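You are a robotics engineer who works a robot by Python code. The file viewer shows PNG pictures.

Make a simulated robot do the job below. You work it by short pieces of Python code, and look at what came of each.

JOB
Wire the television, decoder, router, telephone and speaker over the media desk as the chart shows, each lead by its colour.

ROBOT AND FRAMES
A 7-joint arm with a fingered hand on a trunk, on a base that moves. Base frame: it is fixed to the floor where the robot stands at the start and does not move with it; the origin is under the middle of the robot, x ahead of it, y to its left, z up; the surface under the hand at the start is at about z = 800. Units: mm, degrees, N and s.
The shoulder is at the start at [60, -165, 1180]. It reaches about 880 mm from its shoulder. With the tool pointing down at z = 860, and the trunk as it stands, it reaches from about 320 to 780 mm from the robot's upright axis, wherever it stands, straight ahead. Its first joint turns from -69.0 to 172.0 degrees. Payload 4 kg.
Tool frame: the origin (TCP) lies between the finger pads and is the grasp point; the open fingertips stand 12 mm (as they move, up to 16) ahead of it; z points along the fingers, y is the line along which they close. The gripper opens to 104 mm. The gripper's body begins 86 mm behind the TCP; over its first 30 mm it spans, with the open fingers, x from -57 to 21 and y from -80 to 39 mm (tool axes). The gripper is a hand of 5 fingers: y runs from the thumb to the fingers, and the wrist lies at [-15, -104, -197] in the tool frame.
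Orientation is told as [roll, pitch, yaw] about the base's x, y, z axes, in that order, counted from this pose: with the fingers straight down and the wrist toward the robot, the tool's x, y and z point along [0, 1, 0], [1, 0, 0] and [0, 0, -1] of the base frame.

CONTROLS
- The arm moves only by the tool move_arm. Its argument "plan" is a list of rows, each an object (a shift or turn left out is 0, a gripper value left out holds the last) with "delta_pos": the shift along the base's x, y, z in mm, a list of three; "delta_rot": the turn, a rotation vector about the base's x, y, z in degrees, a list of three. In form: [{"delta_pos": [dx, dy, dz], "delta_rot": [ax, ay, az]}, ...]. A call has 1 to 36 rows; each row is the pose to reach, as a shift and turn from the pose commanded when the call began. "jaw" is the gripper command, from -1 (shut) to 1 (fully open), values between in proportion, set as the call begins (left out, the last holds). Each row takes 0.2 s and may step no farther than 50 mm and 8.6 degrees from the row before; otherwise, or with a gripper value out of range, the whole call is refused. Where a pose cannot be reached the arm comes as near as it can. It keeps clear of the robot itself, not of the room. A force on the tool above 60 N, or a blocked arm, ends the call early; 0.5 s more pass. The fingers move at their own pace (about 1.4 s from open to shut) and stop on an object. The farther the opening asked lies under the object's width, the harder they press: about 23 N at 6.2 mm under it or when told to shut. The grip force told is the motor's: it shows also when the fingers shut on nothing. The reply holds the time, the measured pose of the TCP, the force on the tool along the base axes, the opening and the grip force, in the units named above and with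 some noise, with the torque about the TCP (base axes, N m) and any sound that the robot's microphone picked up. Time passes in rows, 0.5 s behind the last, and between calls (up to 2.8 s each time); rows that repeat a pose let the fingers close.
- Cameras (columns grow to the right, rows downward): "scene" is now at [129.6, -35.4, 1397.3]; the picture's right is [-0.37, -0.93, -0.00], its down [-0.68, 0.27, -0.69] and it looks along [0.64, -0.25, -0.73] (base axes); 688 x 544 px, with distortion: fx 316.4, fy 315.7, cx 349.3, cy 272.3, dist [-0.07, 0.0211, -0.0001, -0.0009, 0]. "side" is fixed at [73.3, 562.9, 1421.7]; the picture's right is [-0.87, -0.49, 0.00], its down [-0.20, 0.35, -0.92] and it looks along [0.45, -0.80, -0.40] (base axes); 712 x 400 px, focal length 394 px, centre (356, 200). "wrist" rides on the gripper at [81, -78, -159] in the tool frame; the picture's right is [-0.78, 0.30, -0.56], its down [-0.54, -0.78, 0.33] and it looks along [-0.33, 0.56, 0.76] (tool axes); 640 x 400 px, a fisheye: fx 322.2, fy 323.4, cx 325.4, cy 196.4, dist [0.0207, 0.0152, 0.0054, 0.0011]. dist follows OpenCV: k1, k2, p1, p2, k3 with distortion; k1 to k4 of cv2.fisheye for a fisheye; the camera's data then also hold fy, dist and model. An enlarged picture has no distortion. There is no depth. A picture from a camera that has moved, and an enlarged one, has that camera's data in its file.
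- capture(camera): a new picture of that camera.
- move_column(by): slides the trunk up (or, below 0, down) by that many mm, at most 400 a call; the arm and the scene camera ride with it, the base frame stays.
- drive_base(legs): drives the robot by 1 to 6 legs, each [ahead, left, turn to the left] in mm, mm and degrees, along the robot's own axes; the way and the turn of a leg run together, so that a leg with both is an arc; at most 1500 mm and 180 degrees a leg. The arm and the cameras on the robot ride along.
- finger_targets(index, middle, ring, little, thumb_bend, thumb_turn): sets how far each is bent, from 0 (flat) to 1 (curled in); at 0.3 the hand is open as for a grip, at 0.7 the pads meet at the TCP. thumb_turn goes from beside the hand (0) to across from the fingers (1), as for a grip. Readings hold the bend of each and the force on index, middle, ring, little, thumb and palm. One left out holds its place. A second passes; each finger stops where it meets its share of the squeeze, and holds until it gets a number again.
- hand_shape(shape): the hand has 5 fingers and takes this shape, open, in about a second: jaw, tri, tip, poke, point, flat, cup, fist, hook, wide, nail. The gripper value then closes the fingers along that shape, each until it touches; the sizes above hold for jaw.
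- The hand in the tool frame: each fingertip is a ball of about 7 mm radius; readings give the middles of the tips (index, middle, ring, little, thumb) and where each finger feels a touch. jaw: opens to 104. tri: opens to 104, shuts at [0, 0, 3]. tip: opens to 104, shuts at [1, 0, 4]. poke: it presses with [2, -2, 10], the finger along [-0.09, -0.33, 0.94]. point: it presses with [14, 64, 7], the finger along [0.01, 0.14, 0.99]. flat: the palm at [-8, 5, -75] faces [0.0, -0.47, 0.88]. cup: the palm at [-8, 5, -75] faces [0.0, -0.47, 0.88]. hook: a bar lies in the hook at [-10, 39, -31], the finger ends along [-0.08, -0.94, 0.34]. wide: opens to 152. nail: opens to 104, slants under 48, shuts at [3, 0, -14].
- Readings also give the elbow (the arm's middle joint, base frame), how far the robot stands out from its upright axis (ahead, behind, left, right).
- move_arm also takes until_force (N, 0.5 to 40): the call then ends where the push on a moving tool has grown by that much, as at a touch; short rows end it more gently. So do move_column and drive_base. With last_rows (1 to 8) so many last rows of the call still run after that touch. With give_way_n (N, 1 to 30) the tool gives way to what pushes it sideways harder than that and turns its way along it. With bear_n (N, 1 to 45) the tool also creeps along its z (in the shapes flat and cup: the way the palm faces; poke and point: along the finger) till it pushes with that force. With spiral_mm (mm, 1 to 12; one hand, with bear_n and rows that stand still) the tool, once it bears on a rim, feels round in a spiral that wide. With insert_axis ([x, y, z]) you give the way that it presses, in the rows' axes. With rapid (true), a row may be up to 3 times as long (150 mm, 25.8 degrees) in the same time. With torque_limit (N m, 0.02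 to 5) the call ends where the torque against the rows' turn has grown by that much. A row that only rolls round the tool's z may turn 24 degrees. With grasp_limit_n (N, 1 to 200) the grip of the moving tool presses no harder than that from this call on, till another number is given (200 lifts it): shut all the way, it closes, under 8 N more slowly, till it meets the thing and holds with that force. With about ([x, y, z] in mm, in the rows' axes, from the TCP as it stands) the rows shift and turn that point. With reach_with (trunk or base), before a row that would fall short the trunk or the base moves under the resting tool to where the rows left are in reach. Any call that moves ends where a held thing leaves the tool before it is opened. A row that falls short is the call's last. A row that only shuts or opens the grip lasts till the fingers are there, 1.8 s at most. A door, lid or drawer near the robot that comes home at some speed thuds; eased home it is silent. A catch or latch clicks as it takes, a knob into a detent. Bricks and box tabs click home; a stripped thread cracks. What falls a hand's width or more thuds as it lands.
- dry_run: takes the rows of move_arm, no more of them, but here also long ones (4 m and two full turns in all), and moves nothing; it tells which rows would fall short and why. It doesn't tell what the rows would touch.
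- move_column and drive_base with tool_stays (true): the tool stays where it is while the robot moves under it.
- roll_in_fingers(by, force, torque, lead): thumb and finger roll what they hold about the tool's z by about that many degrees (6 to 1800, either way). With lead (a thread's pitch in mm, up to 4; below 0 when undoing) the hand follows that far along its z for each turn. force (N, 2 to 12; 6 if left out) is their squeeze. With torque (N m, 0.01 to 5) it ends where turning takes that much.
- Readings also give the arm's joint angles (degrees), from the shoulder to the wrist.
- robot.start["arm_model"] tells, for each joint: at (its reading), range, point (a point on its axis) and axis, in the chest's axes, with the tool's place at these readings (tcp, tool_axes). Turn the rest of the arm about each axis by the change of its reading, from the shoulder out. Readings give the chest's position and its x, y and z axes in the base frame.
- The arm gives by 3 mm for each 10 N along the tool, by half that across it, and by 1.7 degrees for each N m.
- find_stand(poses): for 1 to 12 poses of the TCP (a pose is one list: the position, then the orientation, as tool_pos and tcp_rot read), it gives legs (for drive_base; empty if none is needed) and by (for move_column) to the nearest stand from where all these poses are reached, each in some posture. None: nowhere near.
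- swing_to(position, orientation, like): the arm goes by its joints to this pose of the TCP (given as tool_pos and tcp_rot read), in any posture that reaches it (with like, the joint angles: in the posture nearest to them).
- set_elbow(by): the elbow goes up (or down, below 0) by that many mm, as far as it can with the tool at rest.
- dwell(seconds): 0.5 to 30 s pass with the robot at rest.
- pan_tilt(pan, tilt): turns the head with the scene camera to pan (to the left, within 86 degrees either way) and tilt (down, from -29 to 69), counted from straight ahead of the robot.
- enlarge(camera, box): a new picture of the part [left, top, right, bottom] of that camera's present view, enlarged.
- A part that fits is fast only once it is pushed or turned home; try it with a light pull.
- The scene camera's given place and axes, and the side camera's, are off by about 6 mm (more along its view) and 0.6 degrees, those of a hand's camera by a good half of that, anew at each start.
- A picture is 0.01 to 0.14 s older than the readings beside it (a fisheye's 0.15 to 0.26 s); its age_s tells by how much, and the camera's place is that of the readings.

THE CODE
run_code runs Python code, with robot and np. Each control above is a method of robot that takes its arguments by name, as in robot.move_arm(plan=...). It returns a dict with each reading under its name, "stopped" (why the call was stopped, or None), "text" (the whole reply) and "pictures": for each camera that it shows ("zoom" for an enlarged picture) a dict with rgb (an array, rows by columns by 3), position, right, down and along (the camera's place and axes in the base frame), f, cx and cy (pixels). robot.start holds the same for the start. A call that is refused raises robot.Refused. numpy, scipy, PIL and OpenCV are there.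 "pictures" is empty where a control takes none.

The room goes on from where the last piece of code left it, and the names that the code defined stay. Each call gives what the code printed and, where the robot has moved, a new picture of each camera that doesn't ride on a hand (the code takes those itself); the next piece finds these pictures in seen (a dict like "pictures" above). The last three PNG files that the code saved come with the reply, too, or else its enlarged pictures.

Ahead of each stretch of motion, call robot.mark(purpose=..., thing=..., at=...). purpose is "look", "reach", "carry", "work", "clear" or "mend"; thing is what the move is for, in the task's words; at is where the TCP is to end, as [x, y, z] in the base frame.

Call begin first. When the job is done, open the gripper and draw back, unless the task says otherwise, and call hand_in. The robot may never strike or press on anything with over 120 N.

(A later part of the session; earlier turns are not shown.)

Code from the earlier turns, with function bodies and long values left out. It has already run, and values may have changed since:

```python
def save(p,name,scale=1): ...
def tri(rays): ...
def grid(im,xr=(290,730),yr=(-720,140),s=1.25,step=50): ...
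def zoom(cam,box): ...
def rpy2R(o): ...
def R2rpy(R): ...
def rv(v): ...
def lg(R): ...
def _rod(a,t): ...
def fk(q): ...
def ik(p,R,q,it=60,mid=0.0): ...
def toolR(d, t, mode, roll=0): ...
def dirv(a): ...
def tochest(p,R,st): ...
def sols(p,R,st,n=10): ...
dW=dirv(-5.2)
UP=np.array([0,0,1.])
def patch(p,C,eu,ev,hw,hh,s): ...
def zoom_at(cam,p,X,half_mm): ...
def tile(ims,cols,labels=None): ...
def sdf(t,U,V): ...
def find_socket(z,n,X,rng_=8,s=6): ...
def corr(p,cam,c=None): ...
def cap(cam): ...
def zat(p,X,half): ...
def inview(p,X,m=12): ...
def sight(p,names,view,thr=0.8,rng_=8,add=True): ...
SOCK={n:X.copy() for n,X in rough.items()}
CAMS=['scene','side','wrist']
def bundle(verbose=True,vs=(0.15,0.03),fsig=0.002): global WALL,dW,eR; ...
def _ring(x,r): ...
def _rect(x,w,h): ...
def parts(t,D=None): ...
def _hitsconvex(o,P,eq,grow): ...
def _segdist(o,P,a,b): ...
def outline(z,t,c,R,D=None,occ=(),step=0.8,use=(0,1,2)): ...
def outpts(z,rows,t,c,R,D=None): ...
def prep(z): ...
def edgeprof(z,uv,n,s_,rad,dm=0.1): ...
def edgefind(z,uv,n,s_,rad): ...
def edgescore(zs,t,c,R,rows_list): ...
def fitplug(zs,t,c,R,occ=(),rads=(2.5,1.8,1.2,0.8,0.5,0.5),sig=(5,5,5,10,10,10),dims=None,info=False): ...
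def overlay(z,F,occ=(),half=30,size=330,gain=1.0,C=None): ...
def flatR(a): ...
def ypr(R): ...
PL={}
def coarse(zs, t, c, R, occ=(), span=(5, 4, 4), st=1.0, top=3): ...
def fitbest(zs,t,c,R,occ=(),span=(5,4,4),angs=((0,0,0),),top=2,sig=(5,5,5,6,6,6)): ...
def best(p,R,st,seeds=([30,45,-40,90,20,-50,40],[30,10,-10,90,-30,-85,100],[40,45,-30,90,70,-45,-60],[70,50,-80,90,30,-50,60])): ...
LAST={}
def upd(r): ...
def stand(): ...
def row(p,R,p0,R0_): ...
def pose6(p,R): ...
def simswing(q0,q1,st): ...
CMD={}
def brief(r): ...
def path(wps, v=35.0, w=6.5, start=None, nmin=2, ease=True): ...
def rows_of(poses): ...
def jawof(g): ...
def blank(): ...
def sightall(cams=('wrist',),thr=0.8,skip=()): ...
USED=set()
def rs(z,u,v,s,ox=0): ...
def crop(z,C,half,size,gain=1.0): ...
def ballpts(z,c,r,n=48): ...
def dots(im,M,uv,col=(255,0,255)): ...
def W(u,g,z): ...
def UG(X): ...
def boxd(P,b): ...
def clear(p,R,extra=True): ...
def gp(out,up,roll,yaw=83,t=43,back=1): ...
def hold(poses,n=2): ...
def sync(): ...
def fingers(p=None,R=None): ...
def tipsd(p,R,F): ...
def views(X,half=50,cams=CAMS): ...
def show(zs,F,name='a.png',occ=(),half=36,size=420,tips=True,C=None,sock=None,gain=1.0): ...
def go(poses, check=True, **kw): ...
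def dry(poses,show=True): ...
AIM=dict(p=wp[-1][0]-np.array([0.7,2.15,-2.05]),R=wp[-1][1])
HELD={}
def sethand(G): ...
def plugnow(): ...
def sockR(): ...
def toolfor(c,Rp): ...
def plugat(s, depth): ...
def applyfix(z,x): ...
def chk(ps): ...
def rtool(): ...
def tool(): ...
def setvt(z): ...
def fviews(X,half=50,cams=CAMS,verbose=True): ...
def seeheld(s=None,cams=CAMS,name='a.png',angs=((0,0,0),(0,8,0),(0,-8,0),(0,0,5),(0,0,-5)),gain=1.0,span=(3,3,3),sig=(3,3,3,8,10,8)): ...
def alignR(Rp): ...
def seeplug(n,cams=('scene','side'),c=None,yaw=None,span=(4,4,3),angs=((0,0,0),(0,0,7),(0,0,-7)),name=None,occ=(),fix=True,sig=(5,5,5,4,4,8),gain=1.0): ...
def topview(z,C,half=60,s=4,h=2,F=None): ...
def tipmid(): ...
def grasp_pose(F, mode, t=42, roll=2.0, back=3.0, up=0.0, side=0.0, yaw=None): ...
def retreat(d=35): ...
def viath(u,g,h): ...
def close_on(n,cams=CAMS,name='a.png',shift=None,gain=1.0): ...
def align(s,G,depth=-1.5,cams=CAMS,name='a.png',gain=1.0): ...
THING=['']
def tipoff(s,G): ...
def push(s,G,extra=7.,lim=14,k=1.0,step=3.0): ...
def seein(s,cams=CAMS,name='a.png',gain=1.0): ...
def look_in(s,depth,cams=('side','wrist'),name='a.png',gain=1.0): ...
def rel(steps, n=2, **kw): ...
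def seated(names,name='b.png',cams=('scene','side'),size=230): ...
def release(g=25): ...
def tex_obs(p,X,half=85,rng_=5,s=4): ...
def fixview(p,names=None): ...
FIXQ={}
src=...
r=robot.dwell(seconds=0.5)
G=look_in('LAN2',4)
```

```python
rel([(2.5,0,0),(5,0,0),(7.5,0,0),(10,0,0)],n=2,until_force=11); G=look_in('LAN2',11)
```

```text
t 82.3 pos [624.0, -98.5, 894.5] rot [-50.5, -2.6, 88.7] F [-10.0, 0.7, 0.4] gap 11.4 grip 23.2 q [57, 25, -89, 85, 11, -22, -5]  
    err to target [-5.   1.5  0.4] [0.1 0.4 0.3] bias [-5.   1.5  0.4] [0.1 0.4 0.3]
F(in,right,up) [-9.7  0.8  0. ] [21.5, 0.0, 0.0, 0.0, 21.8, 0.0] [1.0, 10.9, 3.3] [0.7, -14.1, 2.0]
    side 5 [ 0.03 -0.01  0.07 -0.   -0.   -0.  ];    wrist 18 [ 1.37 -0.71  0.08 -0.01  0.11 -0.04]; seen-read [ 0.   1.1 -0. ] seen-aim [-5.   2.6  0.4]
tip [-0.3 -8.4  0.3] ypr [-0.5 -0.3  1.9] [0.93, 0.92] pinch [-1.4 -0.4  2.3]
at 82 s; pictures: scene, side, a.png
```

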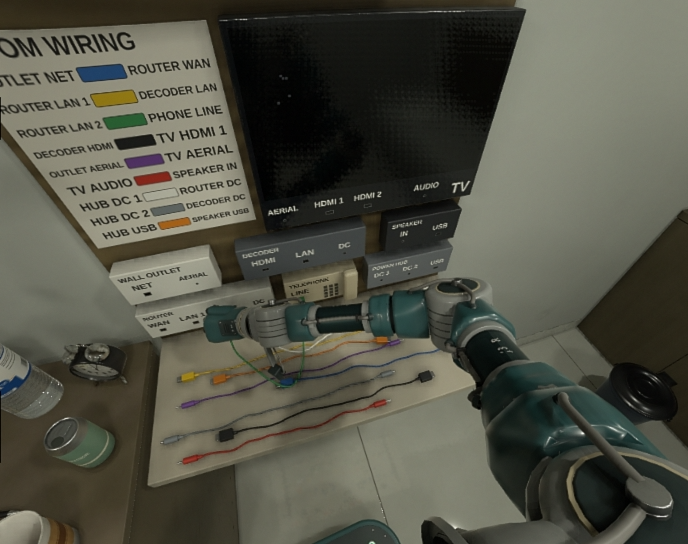

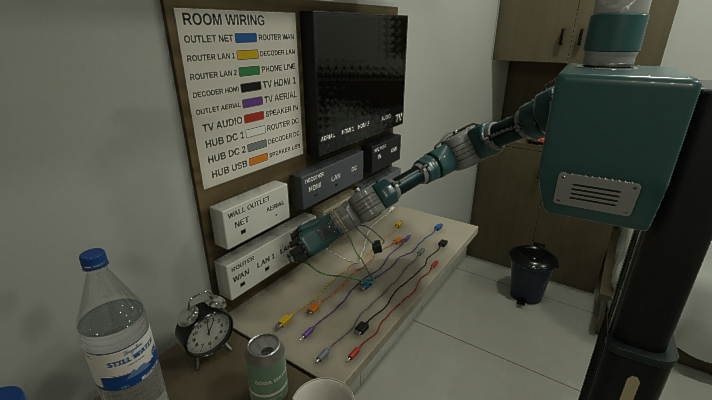

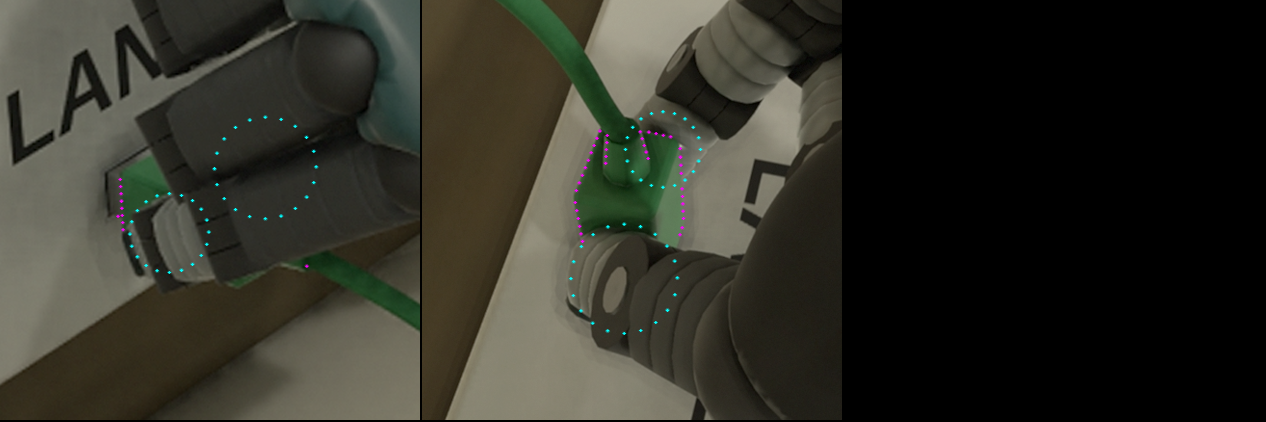

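```python
r=rel([(2.5,0,0),(5,0,0),(7.2,0,0)],n=2,until_force=9); G=look_in('LAN2',13)
```

```text
t 83.5 pos [628.8, -98.0, 893.1] rot [-50.5, -2.6, 88.8] F [-15.3, -0.1, -0.7] gap 11.4 grip 22.9 q [58, 25, -90, 83, 12, -21, -5]  
    heard snap
    err to target [-7.4  2.6 -1. ] [0.1 0.4 0.4] bias [-7.4  2.6 -1. ] [0.1 0.4 0.4]
F(in,right,up) [-14.3   1.8   0.2] [21.5, 0.0, 0.0, 0.1, 23.7, 0.1] [1.5, 9.9, 2.6] [2.0, -13.9, 2.2]
    side 5 [ 0.03 -0.01  0.07 -0.   -0.   -0.  ];    wrist 20 [ 0.91 -0.49  0.41 -0.    0.11  0.  ]; seen-read [0.3 0.4 1.7] seen-aim [-7.1  3.   0.6]
tip [  0.1 -11.6   0.3] ypr [-0.  -1.   1.4] [0.33, 0.95] pinch [-0.3 -0.1  1.7]
at 84 s; pictures: scene, side, a.png
```

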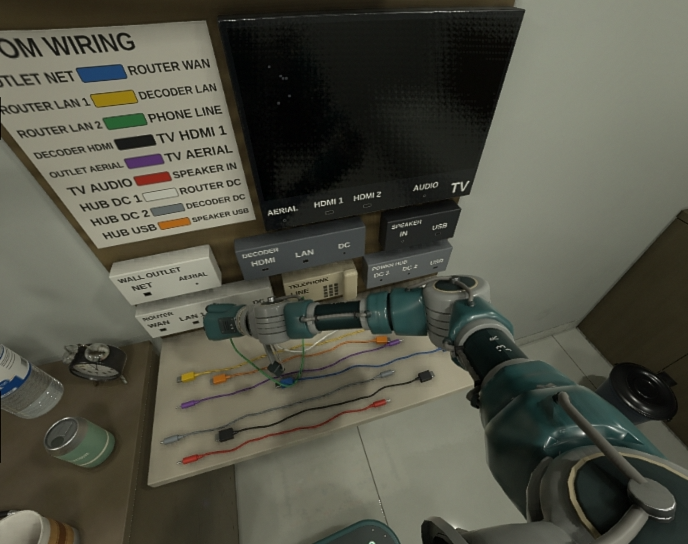

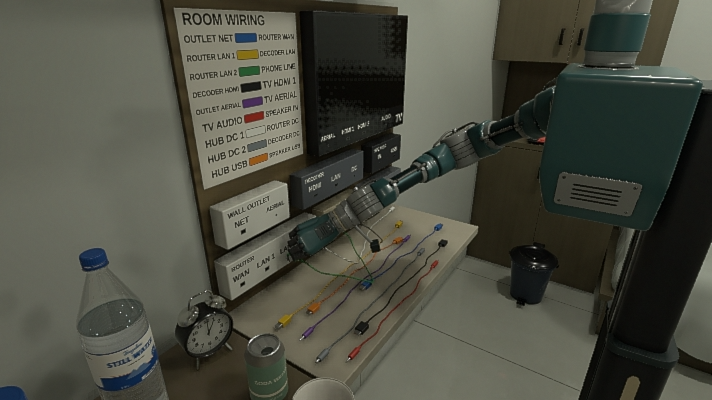

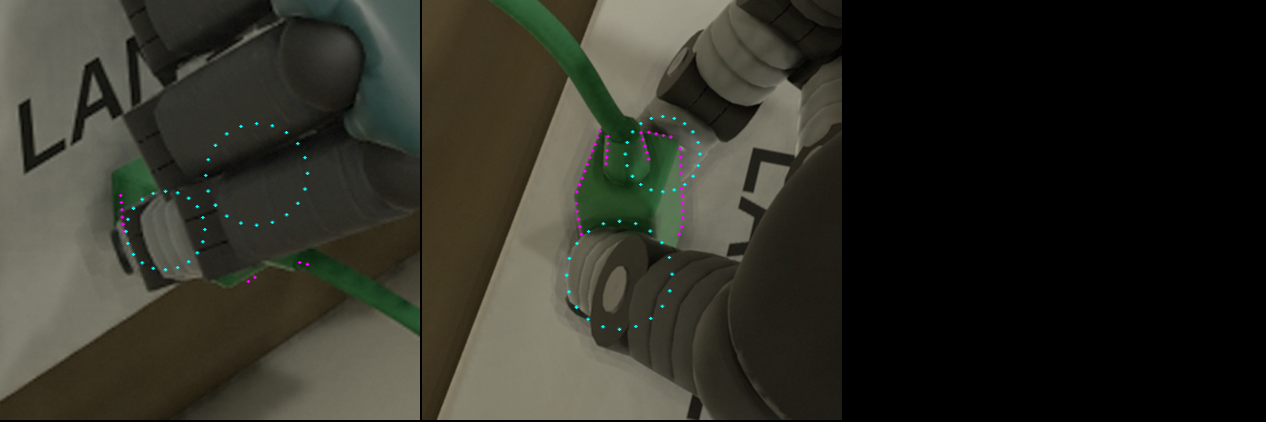

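```python
r=rel([(-4,0,0),(-8.5,0,0),(-11.8,0,0)],n=2); G=look_in('LAN2',13,name='c.png')
F=seeplug('yellowR',c=PL['yellowR']['c']+[-1,0,0])
z=zat(cap('side'),W(470,100,800),150); save(topview(z,W(470,90,800),120,3),'b.png')
```

```text
t 84.8 pos [626.6, -99.6, 894.0] rot [-50.7, -2.5, 88.6] F [3.1, -1.2, -2.9] gap 11.2 grip 23.2 q [57, 25, -89, 85, 11, -23, -5]  
    err to target [ 2.2  0.  -0.1] [-0.   0.3  0.2] bias [ 2.2  0.  -0.1] [-0.   0.3  0.2]
F(in,right,up) [ 2.4  0.3 -2.9] [19.6, 0.0, 0.1, 0.0, 19.7, 0.0] [0.7, 11.0, 3.6] [-0.9, -13.4, 1.7]
    side 5 [ 0.03 -0.01  0.07 -0.   -0.   -0.  ];    wrist 20 [ 0.22 -0.41  0.44 -0.04  0.13 -0.02]; seen-read [0.3 1.2 0.8] seen-aim [2.5 1.2 0.7]
tip [ -0.8 -12.7  -0.1] ypr [ 1.9 -2.4  0.1] [0.93, 0.88] pinch [-2.3 -0.2  2.7]
    scene 5 [-0.05  0.03 -0.   -0.   -0.01 -0.  ];    side 5 [ 0.03 -0.01  0.07 -0.   -0.   -0.  ]; seen-read [0.3 1.2 0.8] seen-aim [2.5 1.2 0.7]
yellowR u,gap,z [502.5  73.  803.8] ypr [-88.8  -0.5  -0.3] desk 797.0 [0.0, 0.94] sd [3.04 1.39 1.63 0.92 0.33 0.31]
at 85 s; pictures: scene, side, c.png, b.png
```

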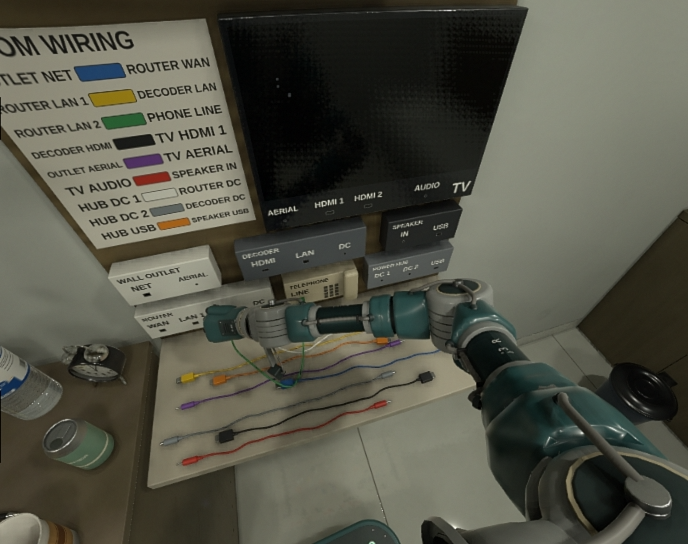

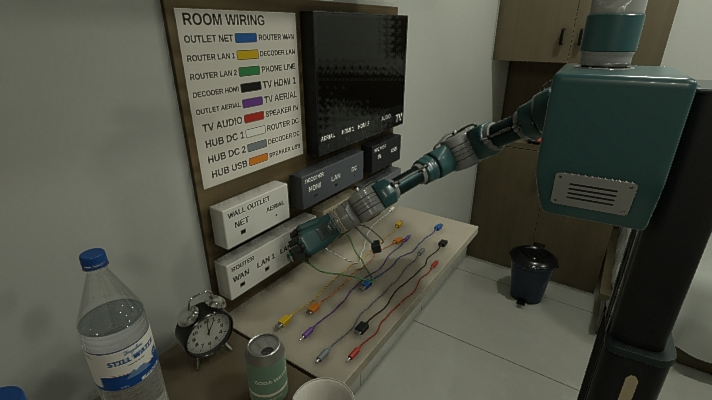

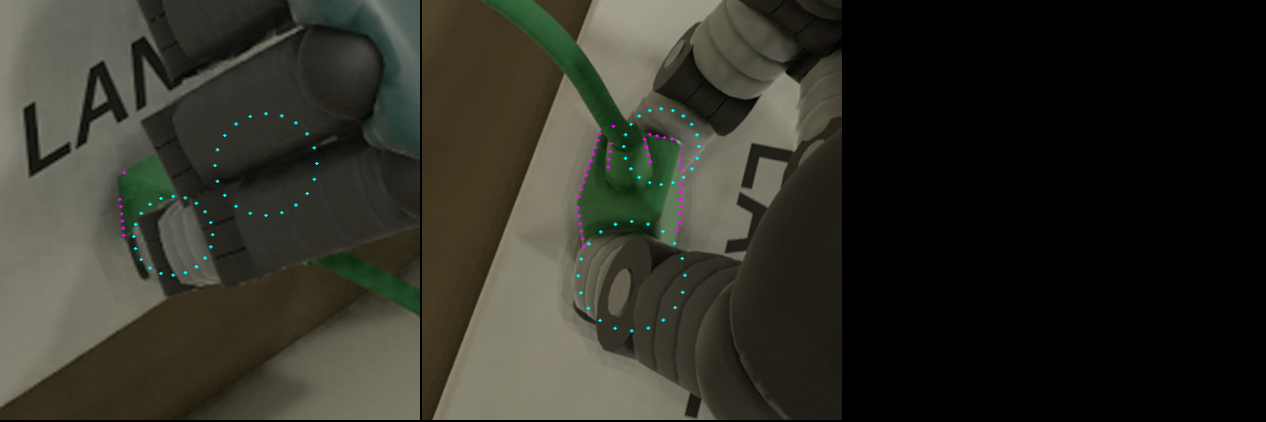

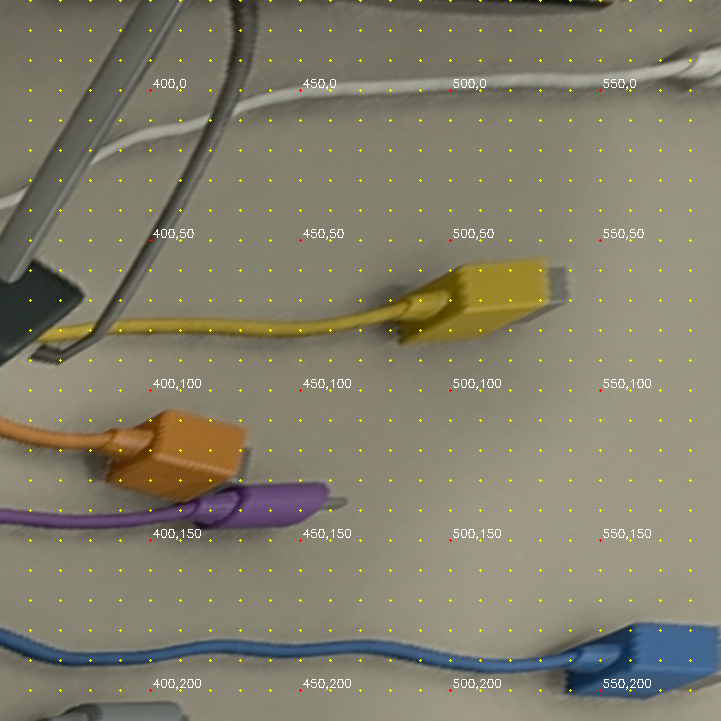

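```python
USED.add('LAN2'); THING[0]='yellow lead, plug'
F=PL['yellowR']; F['c']=W(498,73,806.4); F['R']=flatR(-89)
robot.mark(purpose='clear',thing='green lead, right plug',at=retreat()[0].round().tolist())
release(25)
hv=grasp_pose(F,'B',t=47,up=16)
robot.mark(purpose='reach',thing='yellow lead, right plug',at=hv[0].round().tolist())
wp=[retreat(50),(W(230,100,965),toolR(dirv(-35),48,'B')),(W(450,80,900),toolR(dirv(-78),47,'B')),(hv[0]+UP*20,hv[1]),hv]
ps=path(wp); chk(ps); go(hold(ps,2))
seated(['LAN2'])
F=seeplug('yellowR',cams=CAMS,occ='f',name='a.png'); p,R=tool(); print(tipsd(p,R,F),clear(p,R),FIXQ)
```

```text
t 86.7 pos [625.8, -99.7, 895.6] rot [-50.7, -2.6, 88.7] F [0.5, 1.6, -0.8] gap 26.0 grip 0.0 q [57, 25, -89, 85, 11, -22, -5]  
    err to target [ 1.4 -0.1  1.5] [0.1 0.2 0.3] bias [ 1.4 -0.1  1.5] [0.1 0.2 0.3]
rows 19 min clearance (16.1, 'plugLAN2') desk 24.4
t 91.1 pos [536.2, -539.4, 825.9] rot [-46.9, 0.5, 1.2] F [0.3, 0.3, 0.8] gap 26.0 grip 0.0 q [35, 49, -69, 91, -5, -74, 45]  
    err to target [ 0.1 -0.5 -0.8] [ 0.1 -0.1  0.2] bias [ 0.1 -0.5 -0.8] [ 0.1 -0.1  0.2]
LAN2 body off face -0.4 [ 0.5 -1.4 -0.8] [0.97, 0.73]
    scene 6 [-0.02  0.02  0.04 -0.01 -0.01  0.  ];    side 6 [-0.02  0.   -0.   -0.    0.   -0.  ];    wrist 9 [ 0.43  0.23 -1.61  0.05 -0.07 -0.07]; seen-read [0.8 1.1 0.3] seen-aim [ 0.9  0.6 -0.6]
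yellowR u,gap,z [496.4  76.3 807.4] ypr [-88.4  -1.1  -0.8] desk 800.5 [0.6, 0.7, 0.94] sd [0.16 0.09 0.1  0.92 0.29 0.24]
[12.4, 17.2, 4.0, 15.6] (36.4, 'hub', 23.9) {'side': 0.19, 'sidesd': [0.07, 0.05, 0.19], 'wrist': 0.53, 'wristsd': [0.22, 0.18, 0.46], 'scene': 0.08, 'scenesd': [0.07, 0.04, 0.17]}
at 91 s; pictures: scene, side, b.png, a.png
```

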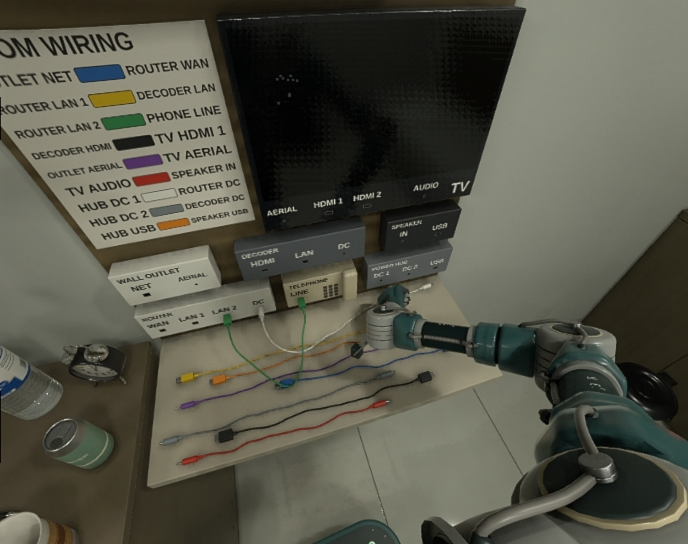

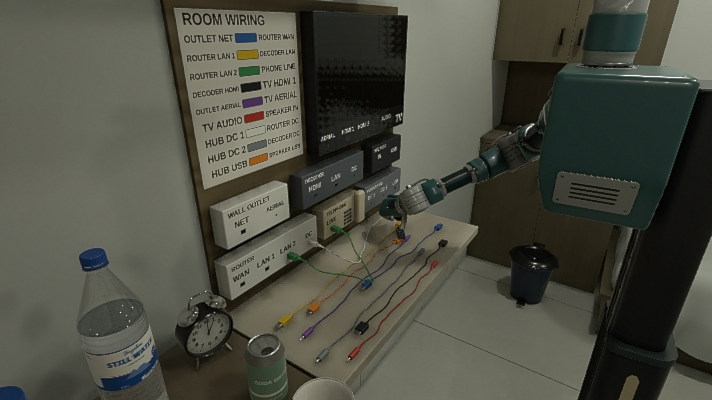

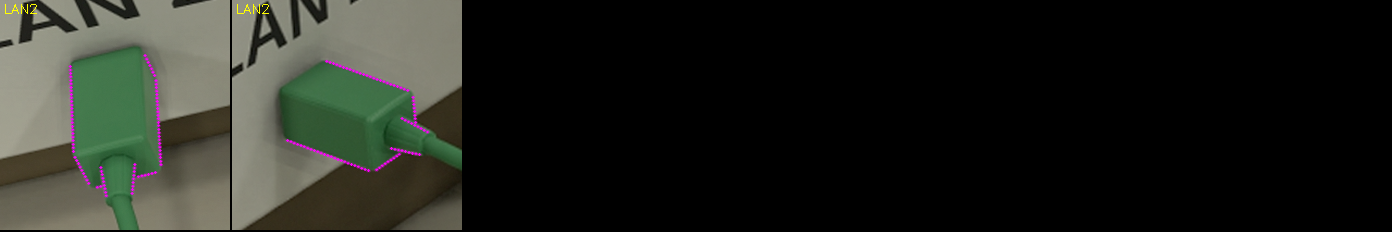

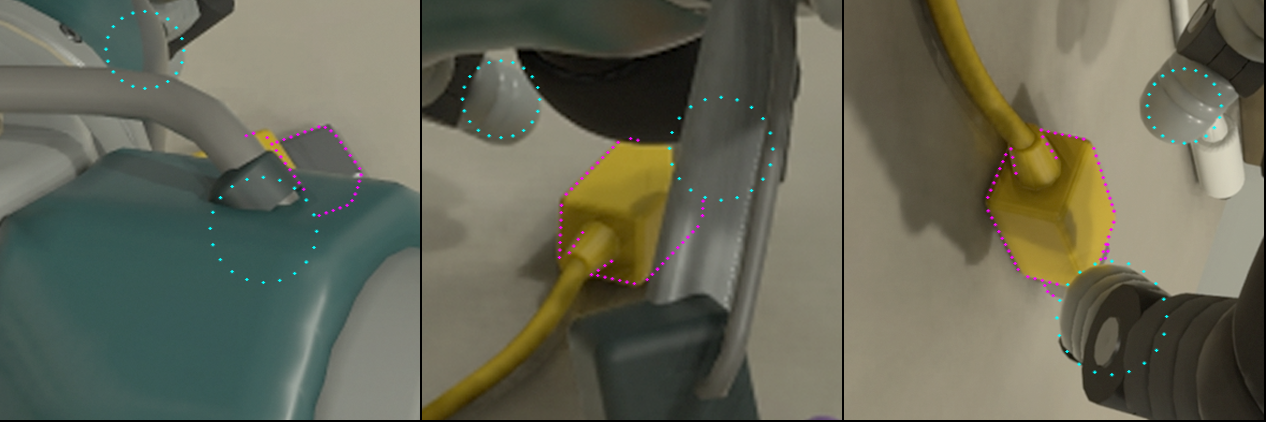

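```python
F['c']=W(497.2,75.6,806.5)
sync(); g3=grasp_pose(F,'B',t=47,back=4,up=0.2); print(clear(*g3),tipsd(*g3,F))
go(hold(path([g3],v=5,w=2),1),until_force=4); print(LAST['finger forces'],LAST.get('touch'))
robot.mark(purpose='carry',thing='yellow lead, right plug',at=(SOCK['DLAN']-17*dW).round().tolist())
G=close_on('yellowR')
```

```text
(42.3, 'hub', 8.6) [6.1, 1.9, 3.6, 0.4]
t 92.6 pos [533.3, -536.2, 811.3] rot [-47.3, 0.6, 1.2] F [0.0, -0.2, 0.9] gap 26.0 grip 0.0 q [34, 48, -70, 89, -7, -74, 46]  
    err to target [-0.2  0.7  0.4] [-0.3 -0.  -0.4] bias [ 0.6  1.2 -0.2] [ 0.  -0.1 -0. ]
[0.2, 0.1, 0.0, 0.0, 0.1, 0.0] [[2.6, 20.9, 13.0], None, None, None, None]
t 94.3 pos [532.9, -536.4, 811.8] rot [-47.4, 0.5, 1.1] F [0.6, -0.1, 3.5] gap 8.4 grip 14.8 q [34, 48, -70, 89, -7, -74, 46]  
    err to target [0.2 1.  0.3] [-0.1 -0.2 -0.1] bias [0.2 1.  0.3] [-0.1 -0.2 -0.1]
[19.5, 0.0, 0.0, 0.0, 16.1, 0.1] [ 1.3 10.9  3.7] [ -0.3 -14.    3.1]
    scene 6 [-0.03  0.02  0.06 -0.01 -0.02 -0.  ];    side 6 [-0.02  0.   -0.01 -0.    0.   -0.  ];    wrist 10 [ 2.37 -1.09 -1.84  0.09 -0.08 -0.02]; seen-read [0.3 0.7 0.7] seen-aim [0.5 1.7 1. ]
held [497.8  76.4 807.3] [-89.5  -0.9  -2.4] [0.76, 0.59, 0.95] pinch in plug frame [-5.8  0.1  2.4] skew 0.8
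at 94 s; pictures: scene, side, a.png
```

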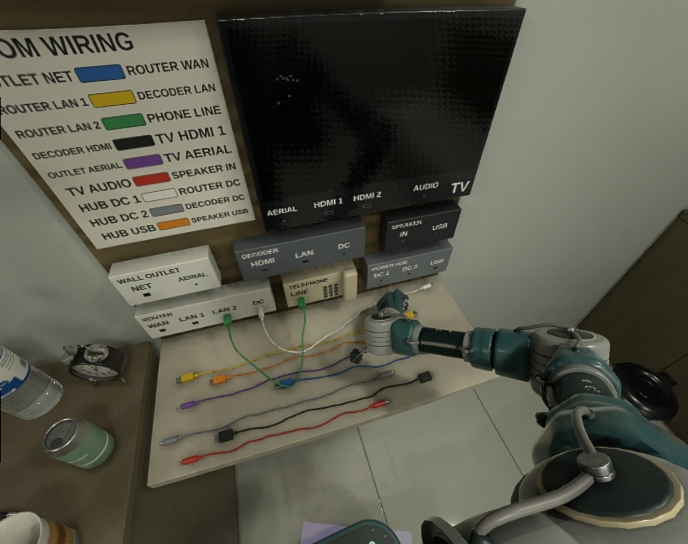

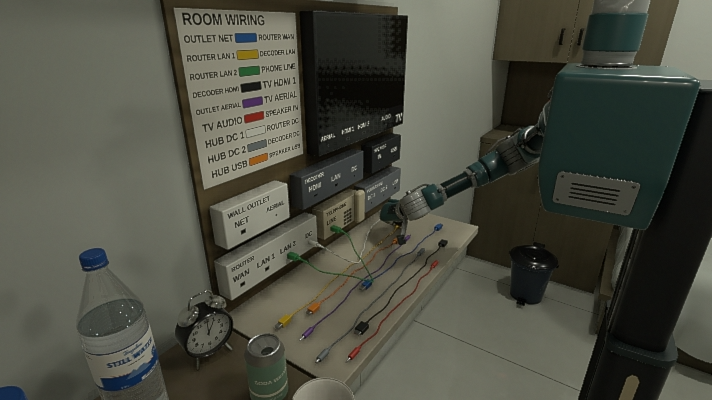

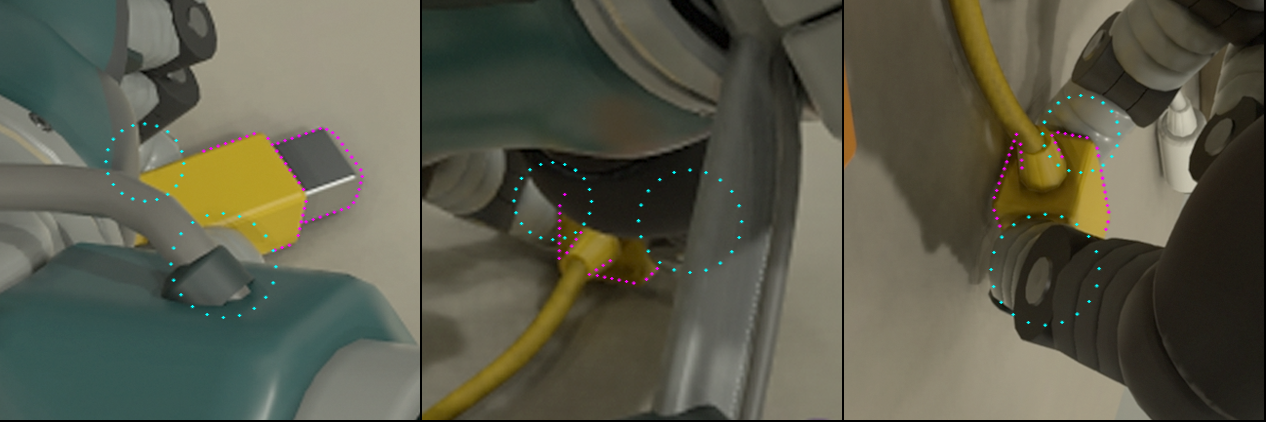

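```python
c,Rp=plugnow(); CMD.update(AIM)
wp=[toolfor(c+UP*18,Rp),toolfor(W(440,92,900),flatR(-62)),toolfor(W(330,88,985),flatR(-28)),toolfor(W(262,62,1012),flatR(-7)),toolfor(plugat('DLAN',-9),sockR())]
ps=path(wp); chk(ps); go(hold(ps,2)); print(LAST['finger forces'],LAST['fingertips'][0],LAST['fingertips'][4])
G=seeheld('DLAN'); print(FIXQ)
save(zat(cap('side'),W(150,80,880),260),'b.png',1.3)
```

```text
rows 16 min clearance (39.7, 'hub') desk 26.3
t 98.1 pos [585.2, -299.9, 1019.8] rot [-48.1, -1.7, 86.0] F [-0.5, -0.9, 0.4] gap 10.8 grip 9.8 q [74, 61, -94, 111, 48, -20, -29]  
    err to target [0.5 0.2 0.4] [ 0.  -0.  -0.1] bias [0.5 0.2 0.4] [ 0.  -0.  -0.1]
[10.6, 0.1, 0.0, 0.0, 10.5, 0.0] [2.0, 11.2, 4.0] [0.1, -14.4, 2.2]
    scene 4 [-0.03  0.02  0.08 -0.01 -0.    0.01];    side 4 [-0.01  0.01 -0.04 -0.   -0.    0.01];    wrist 43 [ 0.27 -1.07  0.49 -0.01  0.04  0.08]; seen-read [0.2 1.5 0. ] seen-aim [0.7 1.7 0.5]
plug [ 250.1   35.5 1014.3] moved in hand [-0.1 -0.1 -0.4] [-0.4 -1.7  0.8] q [0.75, 0.97] sd [0.11 0.09 0.06 0.77 0.22 0.54]
tip to socket (right, gap, up) [-2.13  8.55  0.95] yaw,pitch,roll [ 0.9  1.8 -0.3]
{'side': 0.3, 'sidesd': [0.07, 0.05, 0.19], 'wrist': 0.23, 'wristsd': [0.13, 0.09, 0.22], 'scene': 0.34, 'scenesd': [0.06, 0.06, 0.17]}
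at 98 s; pictures: scene, side, a.png, b.png
```

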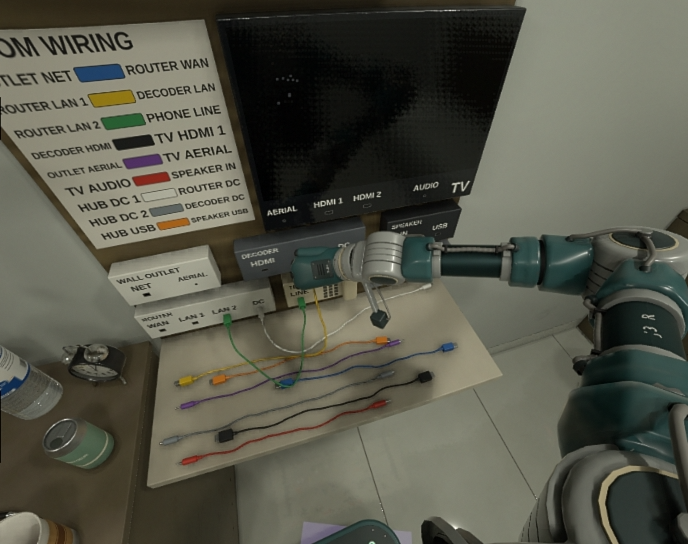

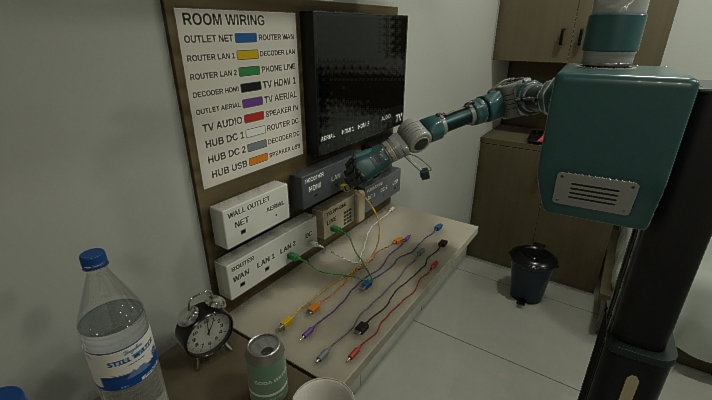

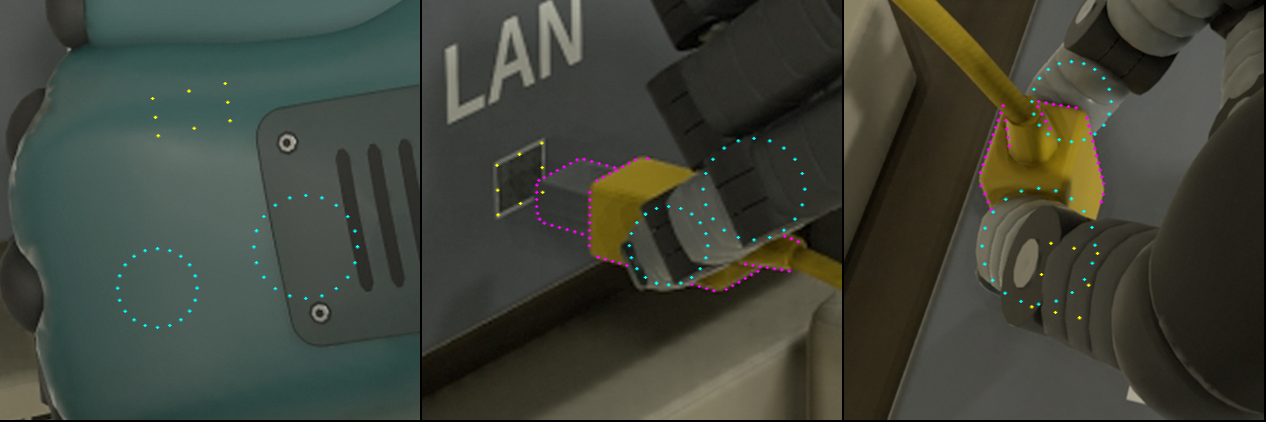

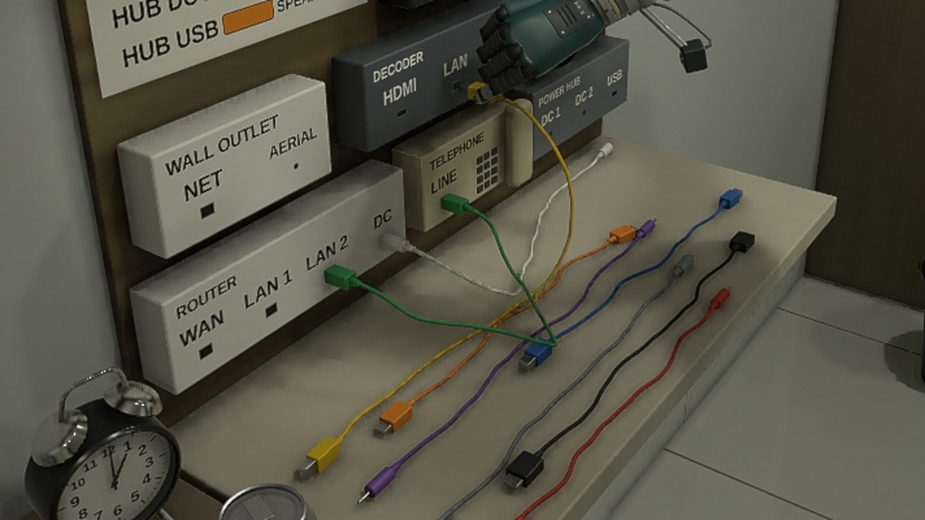

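```python
G=align('DLAN',G,cams=('side','wrist'))
```

```text
t 98.9 pos [592.0, -301.1, 1019.9] rot [-46.3, -2.1, 85.1] F [-0.3, 0.0, 0.4] gap 10.8 grip 10.0 q [76, 60, -96, 110, 54, -20, -31]  
    err to target [-0.5 -0.5 -0.1] [ 0.   0.  -0.1] bias [0.2 1.2 0.4] [ 0.2 -0.1 -0. ]
    side 4 [-0.01  0.01 -0.04 -0.   -0.    0.01];    wrist 15 [ 0.98 -1.33 -1.03  0.23 -0.06 -0.2 ]; seen-read [-0.7  1.2  0.4] seen-aim [-0.5  2.3  0.7]
plug [ 251.1   29.1 1014.8] moved in hand [0.5 0.1 0.2] [-1.3 -0.1 -0.2] q [0.79, 0.89] sd [0.11 0.09 0.06 0.7  0.22 0.51]
tip to socket (right, gap, up) [-0.74  2.19  0.53] yaw,pitch,roll [ 0.1  0.1 -1.4]
at 99 s; pictures: scene, side, a.png
```

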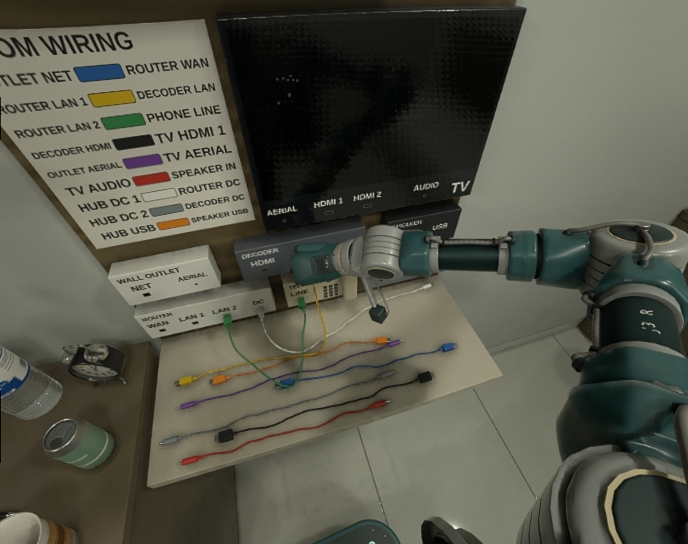

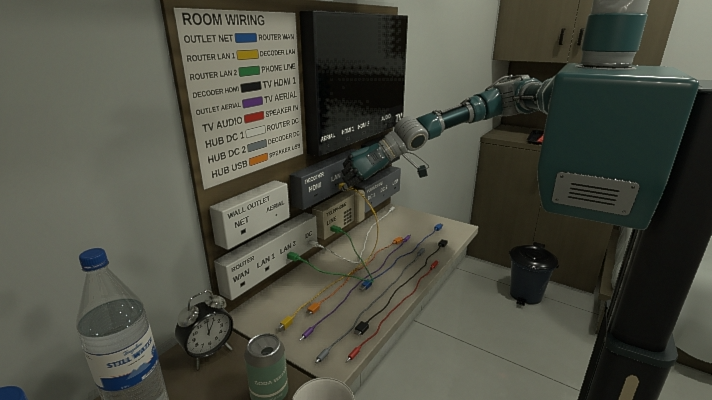

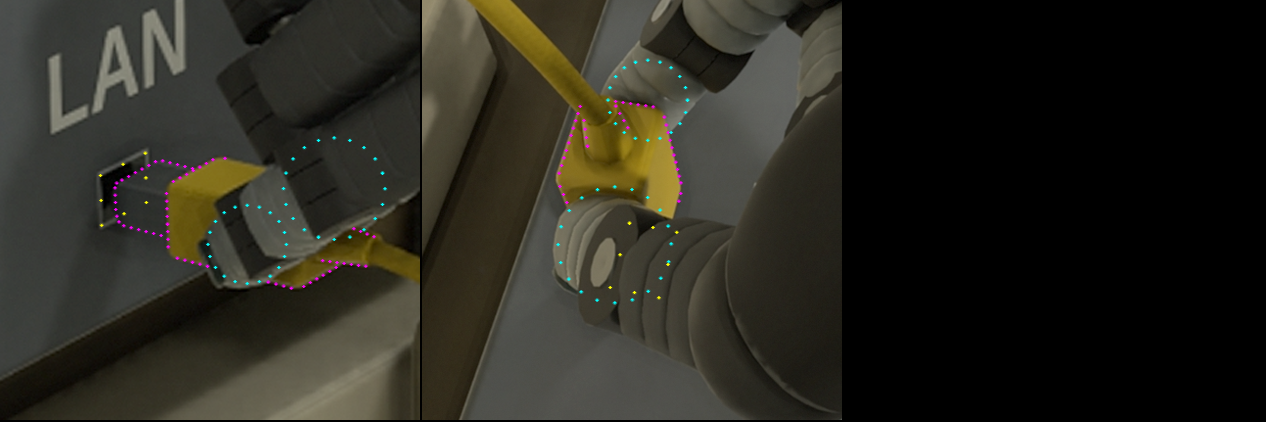

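```python
r=rel([(1.2,0.4,-0.3),(3.5,0.4,-0.3),(6.5,0.4,-0.3)],n=0,until_force=4)
if not r['stopped']:
    r=rel([(3,0,0),(6,0,0),(9,0,0),(12,0,0),(14.5,0,0),(16.5,0,0)],n=2,until_force=17)
G=look_in('DLAN',12)
```

```text
t 100.0 pos [597.7, -303.1, 1019.2] rot [-46.3, -2.1, 85.1] F [-2.0, 1.1, 0.5] gap 8.4 grip 15.0 q [77, 59, -97, 108, 55, -19, -32]  
    err to target [-0.5  0.1 -0. ] [ 0.2 -0.1 -0. ] bias [-0.5  0.1 -0. ] [ 0.2 -0.1 -0. ]
F(in,right,up) [ 0.3  0.  -0.2] [10.5, 0.0, 0.0, 0.0, 10.1, 0.0] [2.1, 10.1, 4.8] [0.6, -14.3, 2.6]
t 101.9 pos [609.5, -303.3, 1020.7] rot [-46.0, -2.1, 85.3] F [-12.6, 1.6, 1.1] gap 8.8 grip 23.2 q [80, 58, -99, 105, 61, -18, -37]  
    heard snap
    err to target [-5.2  1.3  1.5] [0.2 0.2 0.2] bias [-5.2  1.3  1.5] [0.2 0.2 0.2]
F(in,right,up) [-15.1  -0.8   0.1] [25.6, 0.1, 0.0, 0.1, 25.5, 0.0] [1.8, 10.6, 4.0] [0.8, -14.5, 3.5]
    side 4 [-0.01  0.01 -0.04 -0.   -0.    0.01];    wrist 12 [ 1.12 -1.93 -3.14  0.12  0.04  0.09]; seen-read [-3.2  2.3  0.3] seen-aim [-8.3  3.5  1.8]
tip [ -0.1 -12.3   0.8] ypr [-2.5  1.   0.5] [0.74, 0.58] pinch [-5.8 -1.4  2.9]
at 102 s; pictures: scene, side, a.png
```

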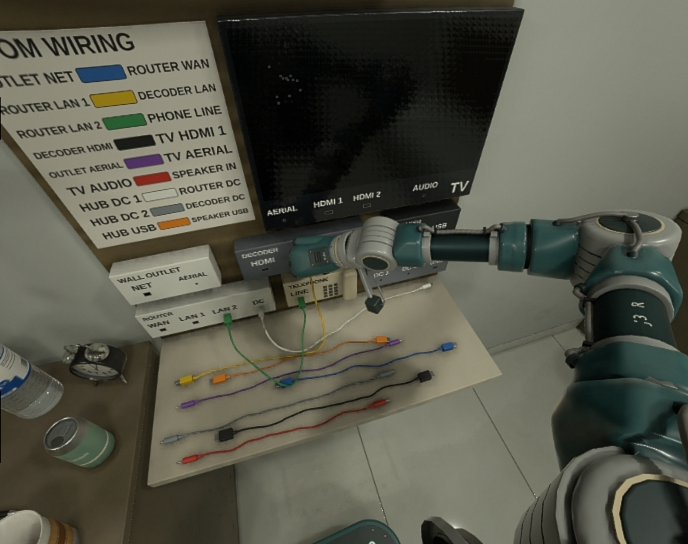

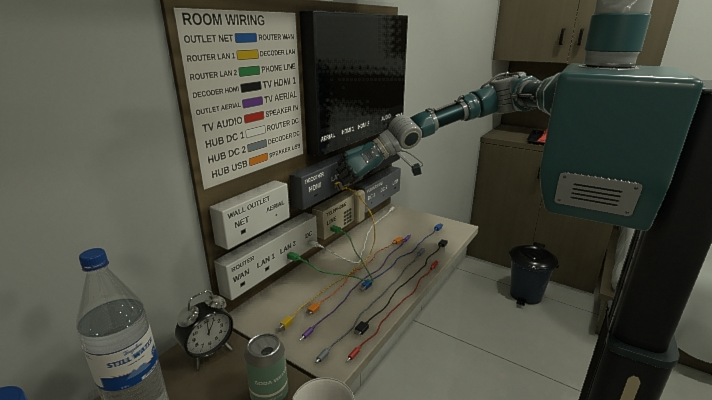

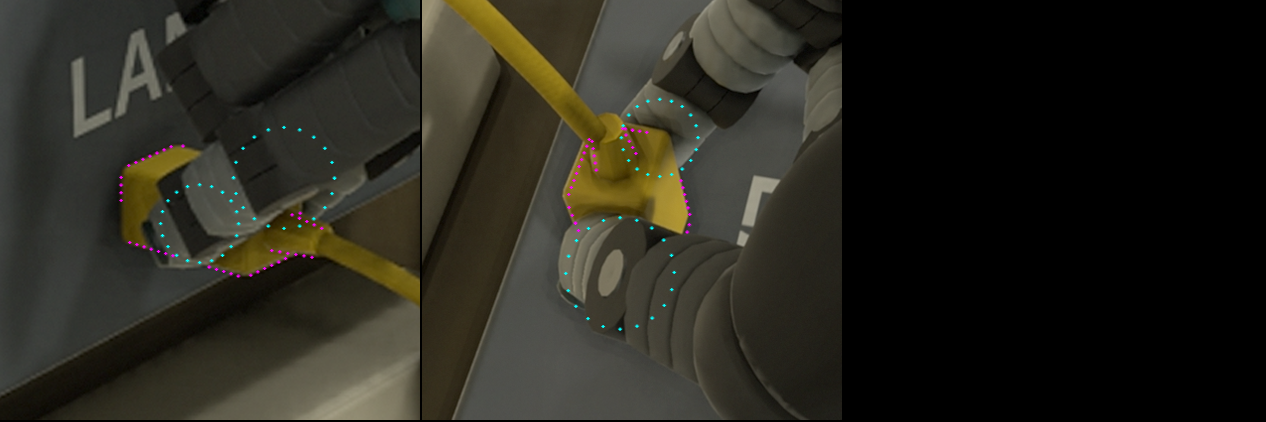

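```python
r=rel([(-4,0,0),(-8.5,0,0),(-11.8,0,0)],n=2); G=look_in('DLAN',13,name='c.png')
F=seeplug('orangeR',c=W(403,121,805.5),yaw=-108,name='a.png',span=(6,5,3)); Fp=seeplug('purpleR',c=W(430,142,805.5),yaw=-92,span=(6,5,2))
z=zat(cap('scene'),W(400,120,800),150); save(topview(z,W(400,120,800),100,3.6),'b.png')
```

```text
t 103.3 pos [605.9, -303.6, 1020.2] rot [-46.4, -2.1, 85.2] F [7.0, 1.6, -1.4] gap 8.1 grip 23.5 q [78, 59, -97, 107, 57, -18, -34]  
    err to target [ 3. -0.  1.] [ 0.1 -0.2  0.1] bias [ 3. -0.  1.] [ 0.1 -0.2  0.1]
F(in,right,up) [ 6.  -1.7 -1. ] [21.9, 0.0, 0.1, 0.1, 20.2, 0.1] [0.9, 11.0, 4.2] [0.0, -12.8, 1.2]
    side 4 [-0.01  0.01 -0.04 -0.   -0.    0.01];    wrist 42 [ 0.25 -1.59  0.96  0.09  0.06  0.05]; seen-read [ 0.9  0.7 -0. ] seen-aim [3.9 0.7 0.9]
tip [ -1.1 -12.7   0.9] ypr [2.4 1.1 0.4] [0.79, 0.9] pinch [-5.8 -0.3  3.5]
    scene 4 [-0.05  0.03  0.06 -0.01 -0.01  0.01];    side 4 [-0.01  0.01 -0.04 -0.   -0.    0.01]; seen-read [ 0.9  0.7 -0. ] seen-aim [3.9 0.7 0.9]
orangeR u,gap,z [401.9 125.6 805.4] ypr [-108.2   -0.5   -1.1] desk 799.6 [0.92, 0.91] sd [0.07 0.08 0.1  0.82 0.32 0.3 ]
    scene 4 [-0.05  0.03  0.06 -0.01 -0.01  0.01];    side 4 [-0.01  0.01 -0.04 -0.   -0.    0.01]; seen-read [ 0.9  0.7 -0. ] seen-aim [3.9 0.7 0.9]
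purpleR u,gap,z [429.9 142.2 805.5] ypr [-92.4  -0.7  -0. ] desk 799.6 [0.92, 0.92] sd [0.14 0.11 0.19 0.01 0.44 0.29]
at 103 s; pictures: scene, side, c.png, a.png, b.png
```

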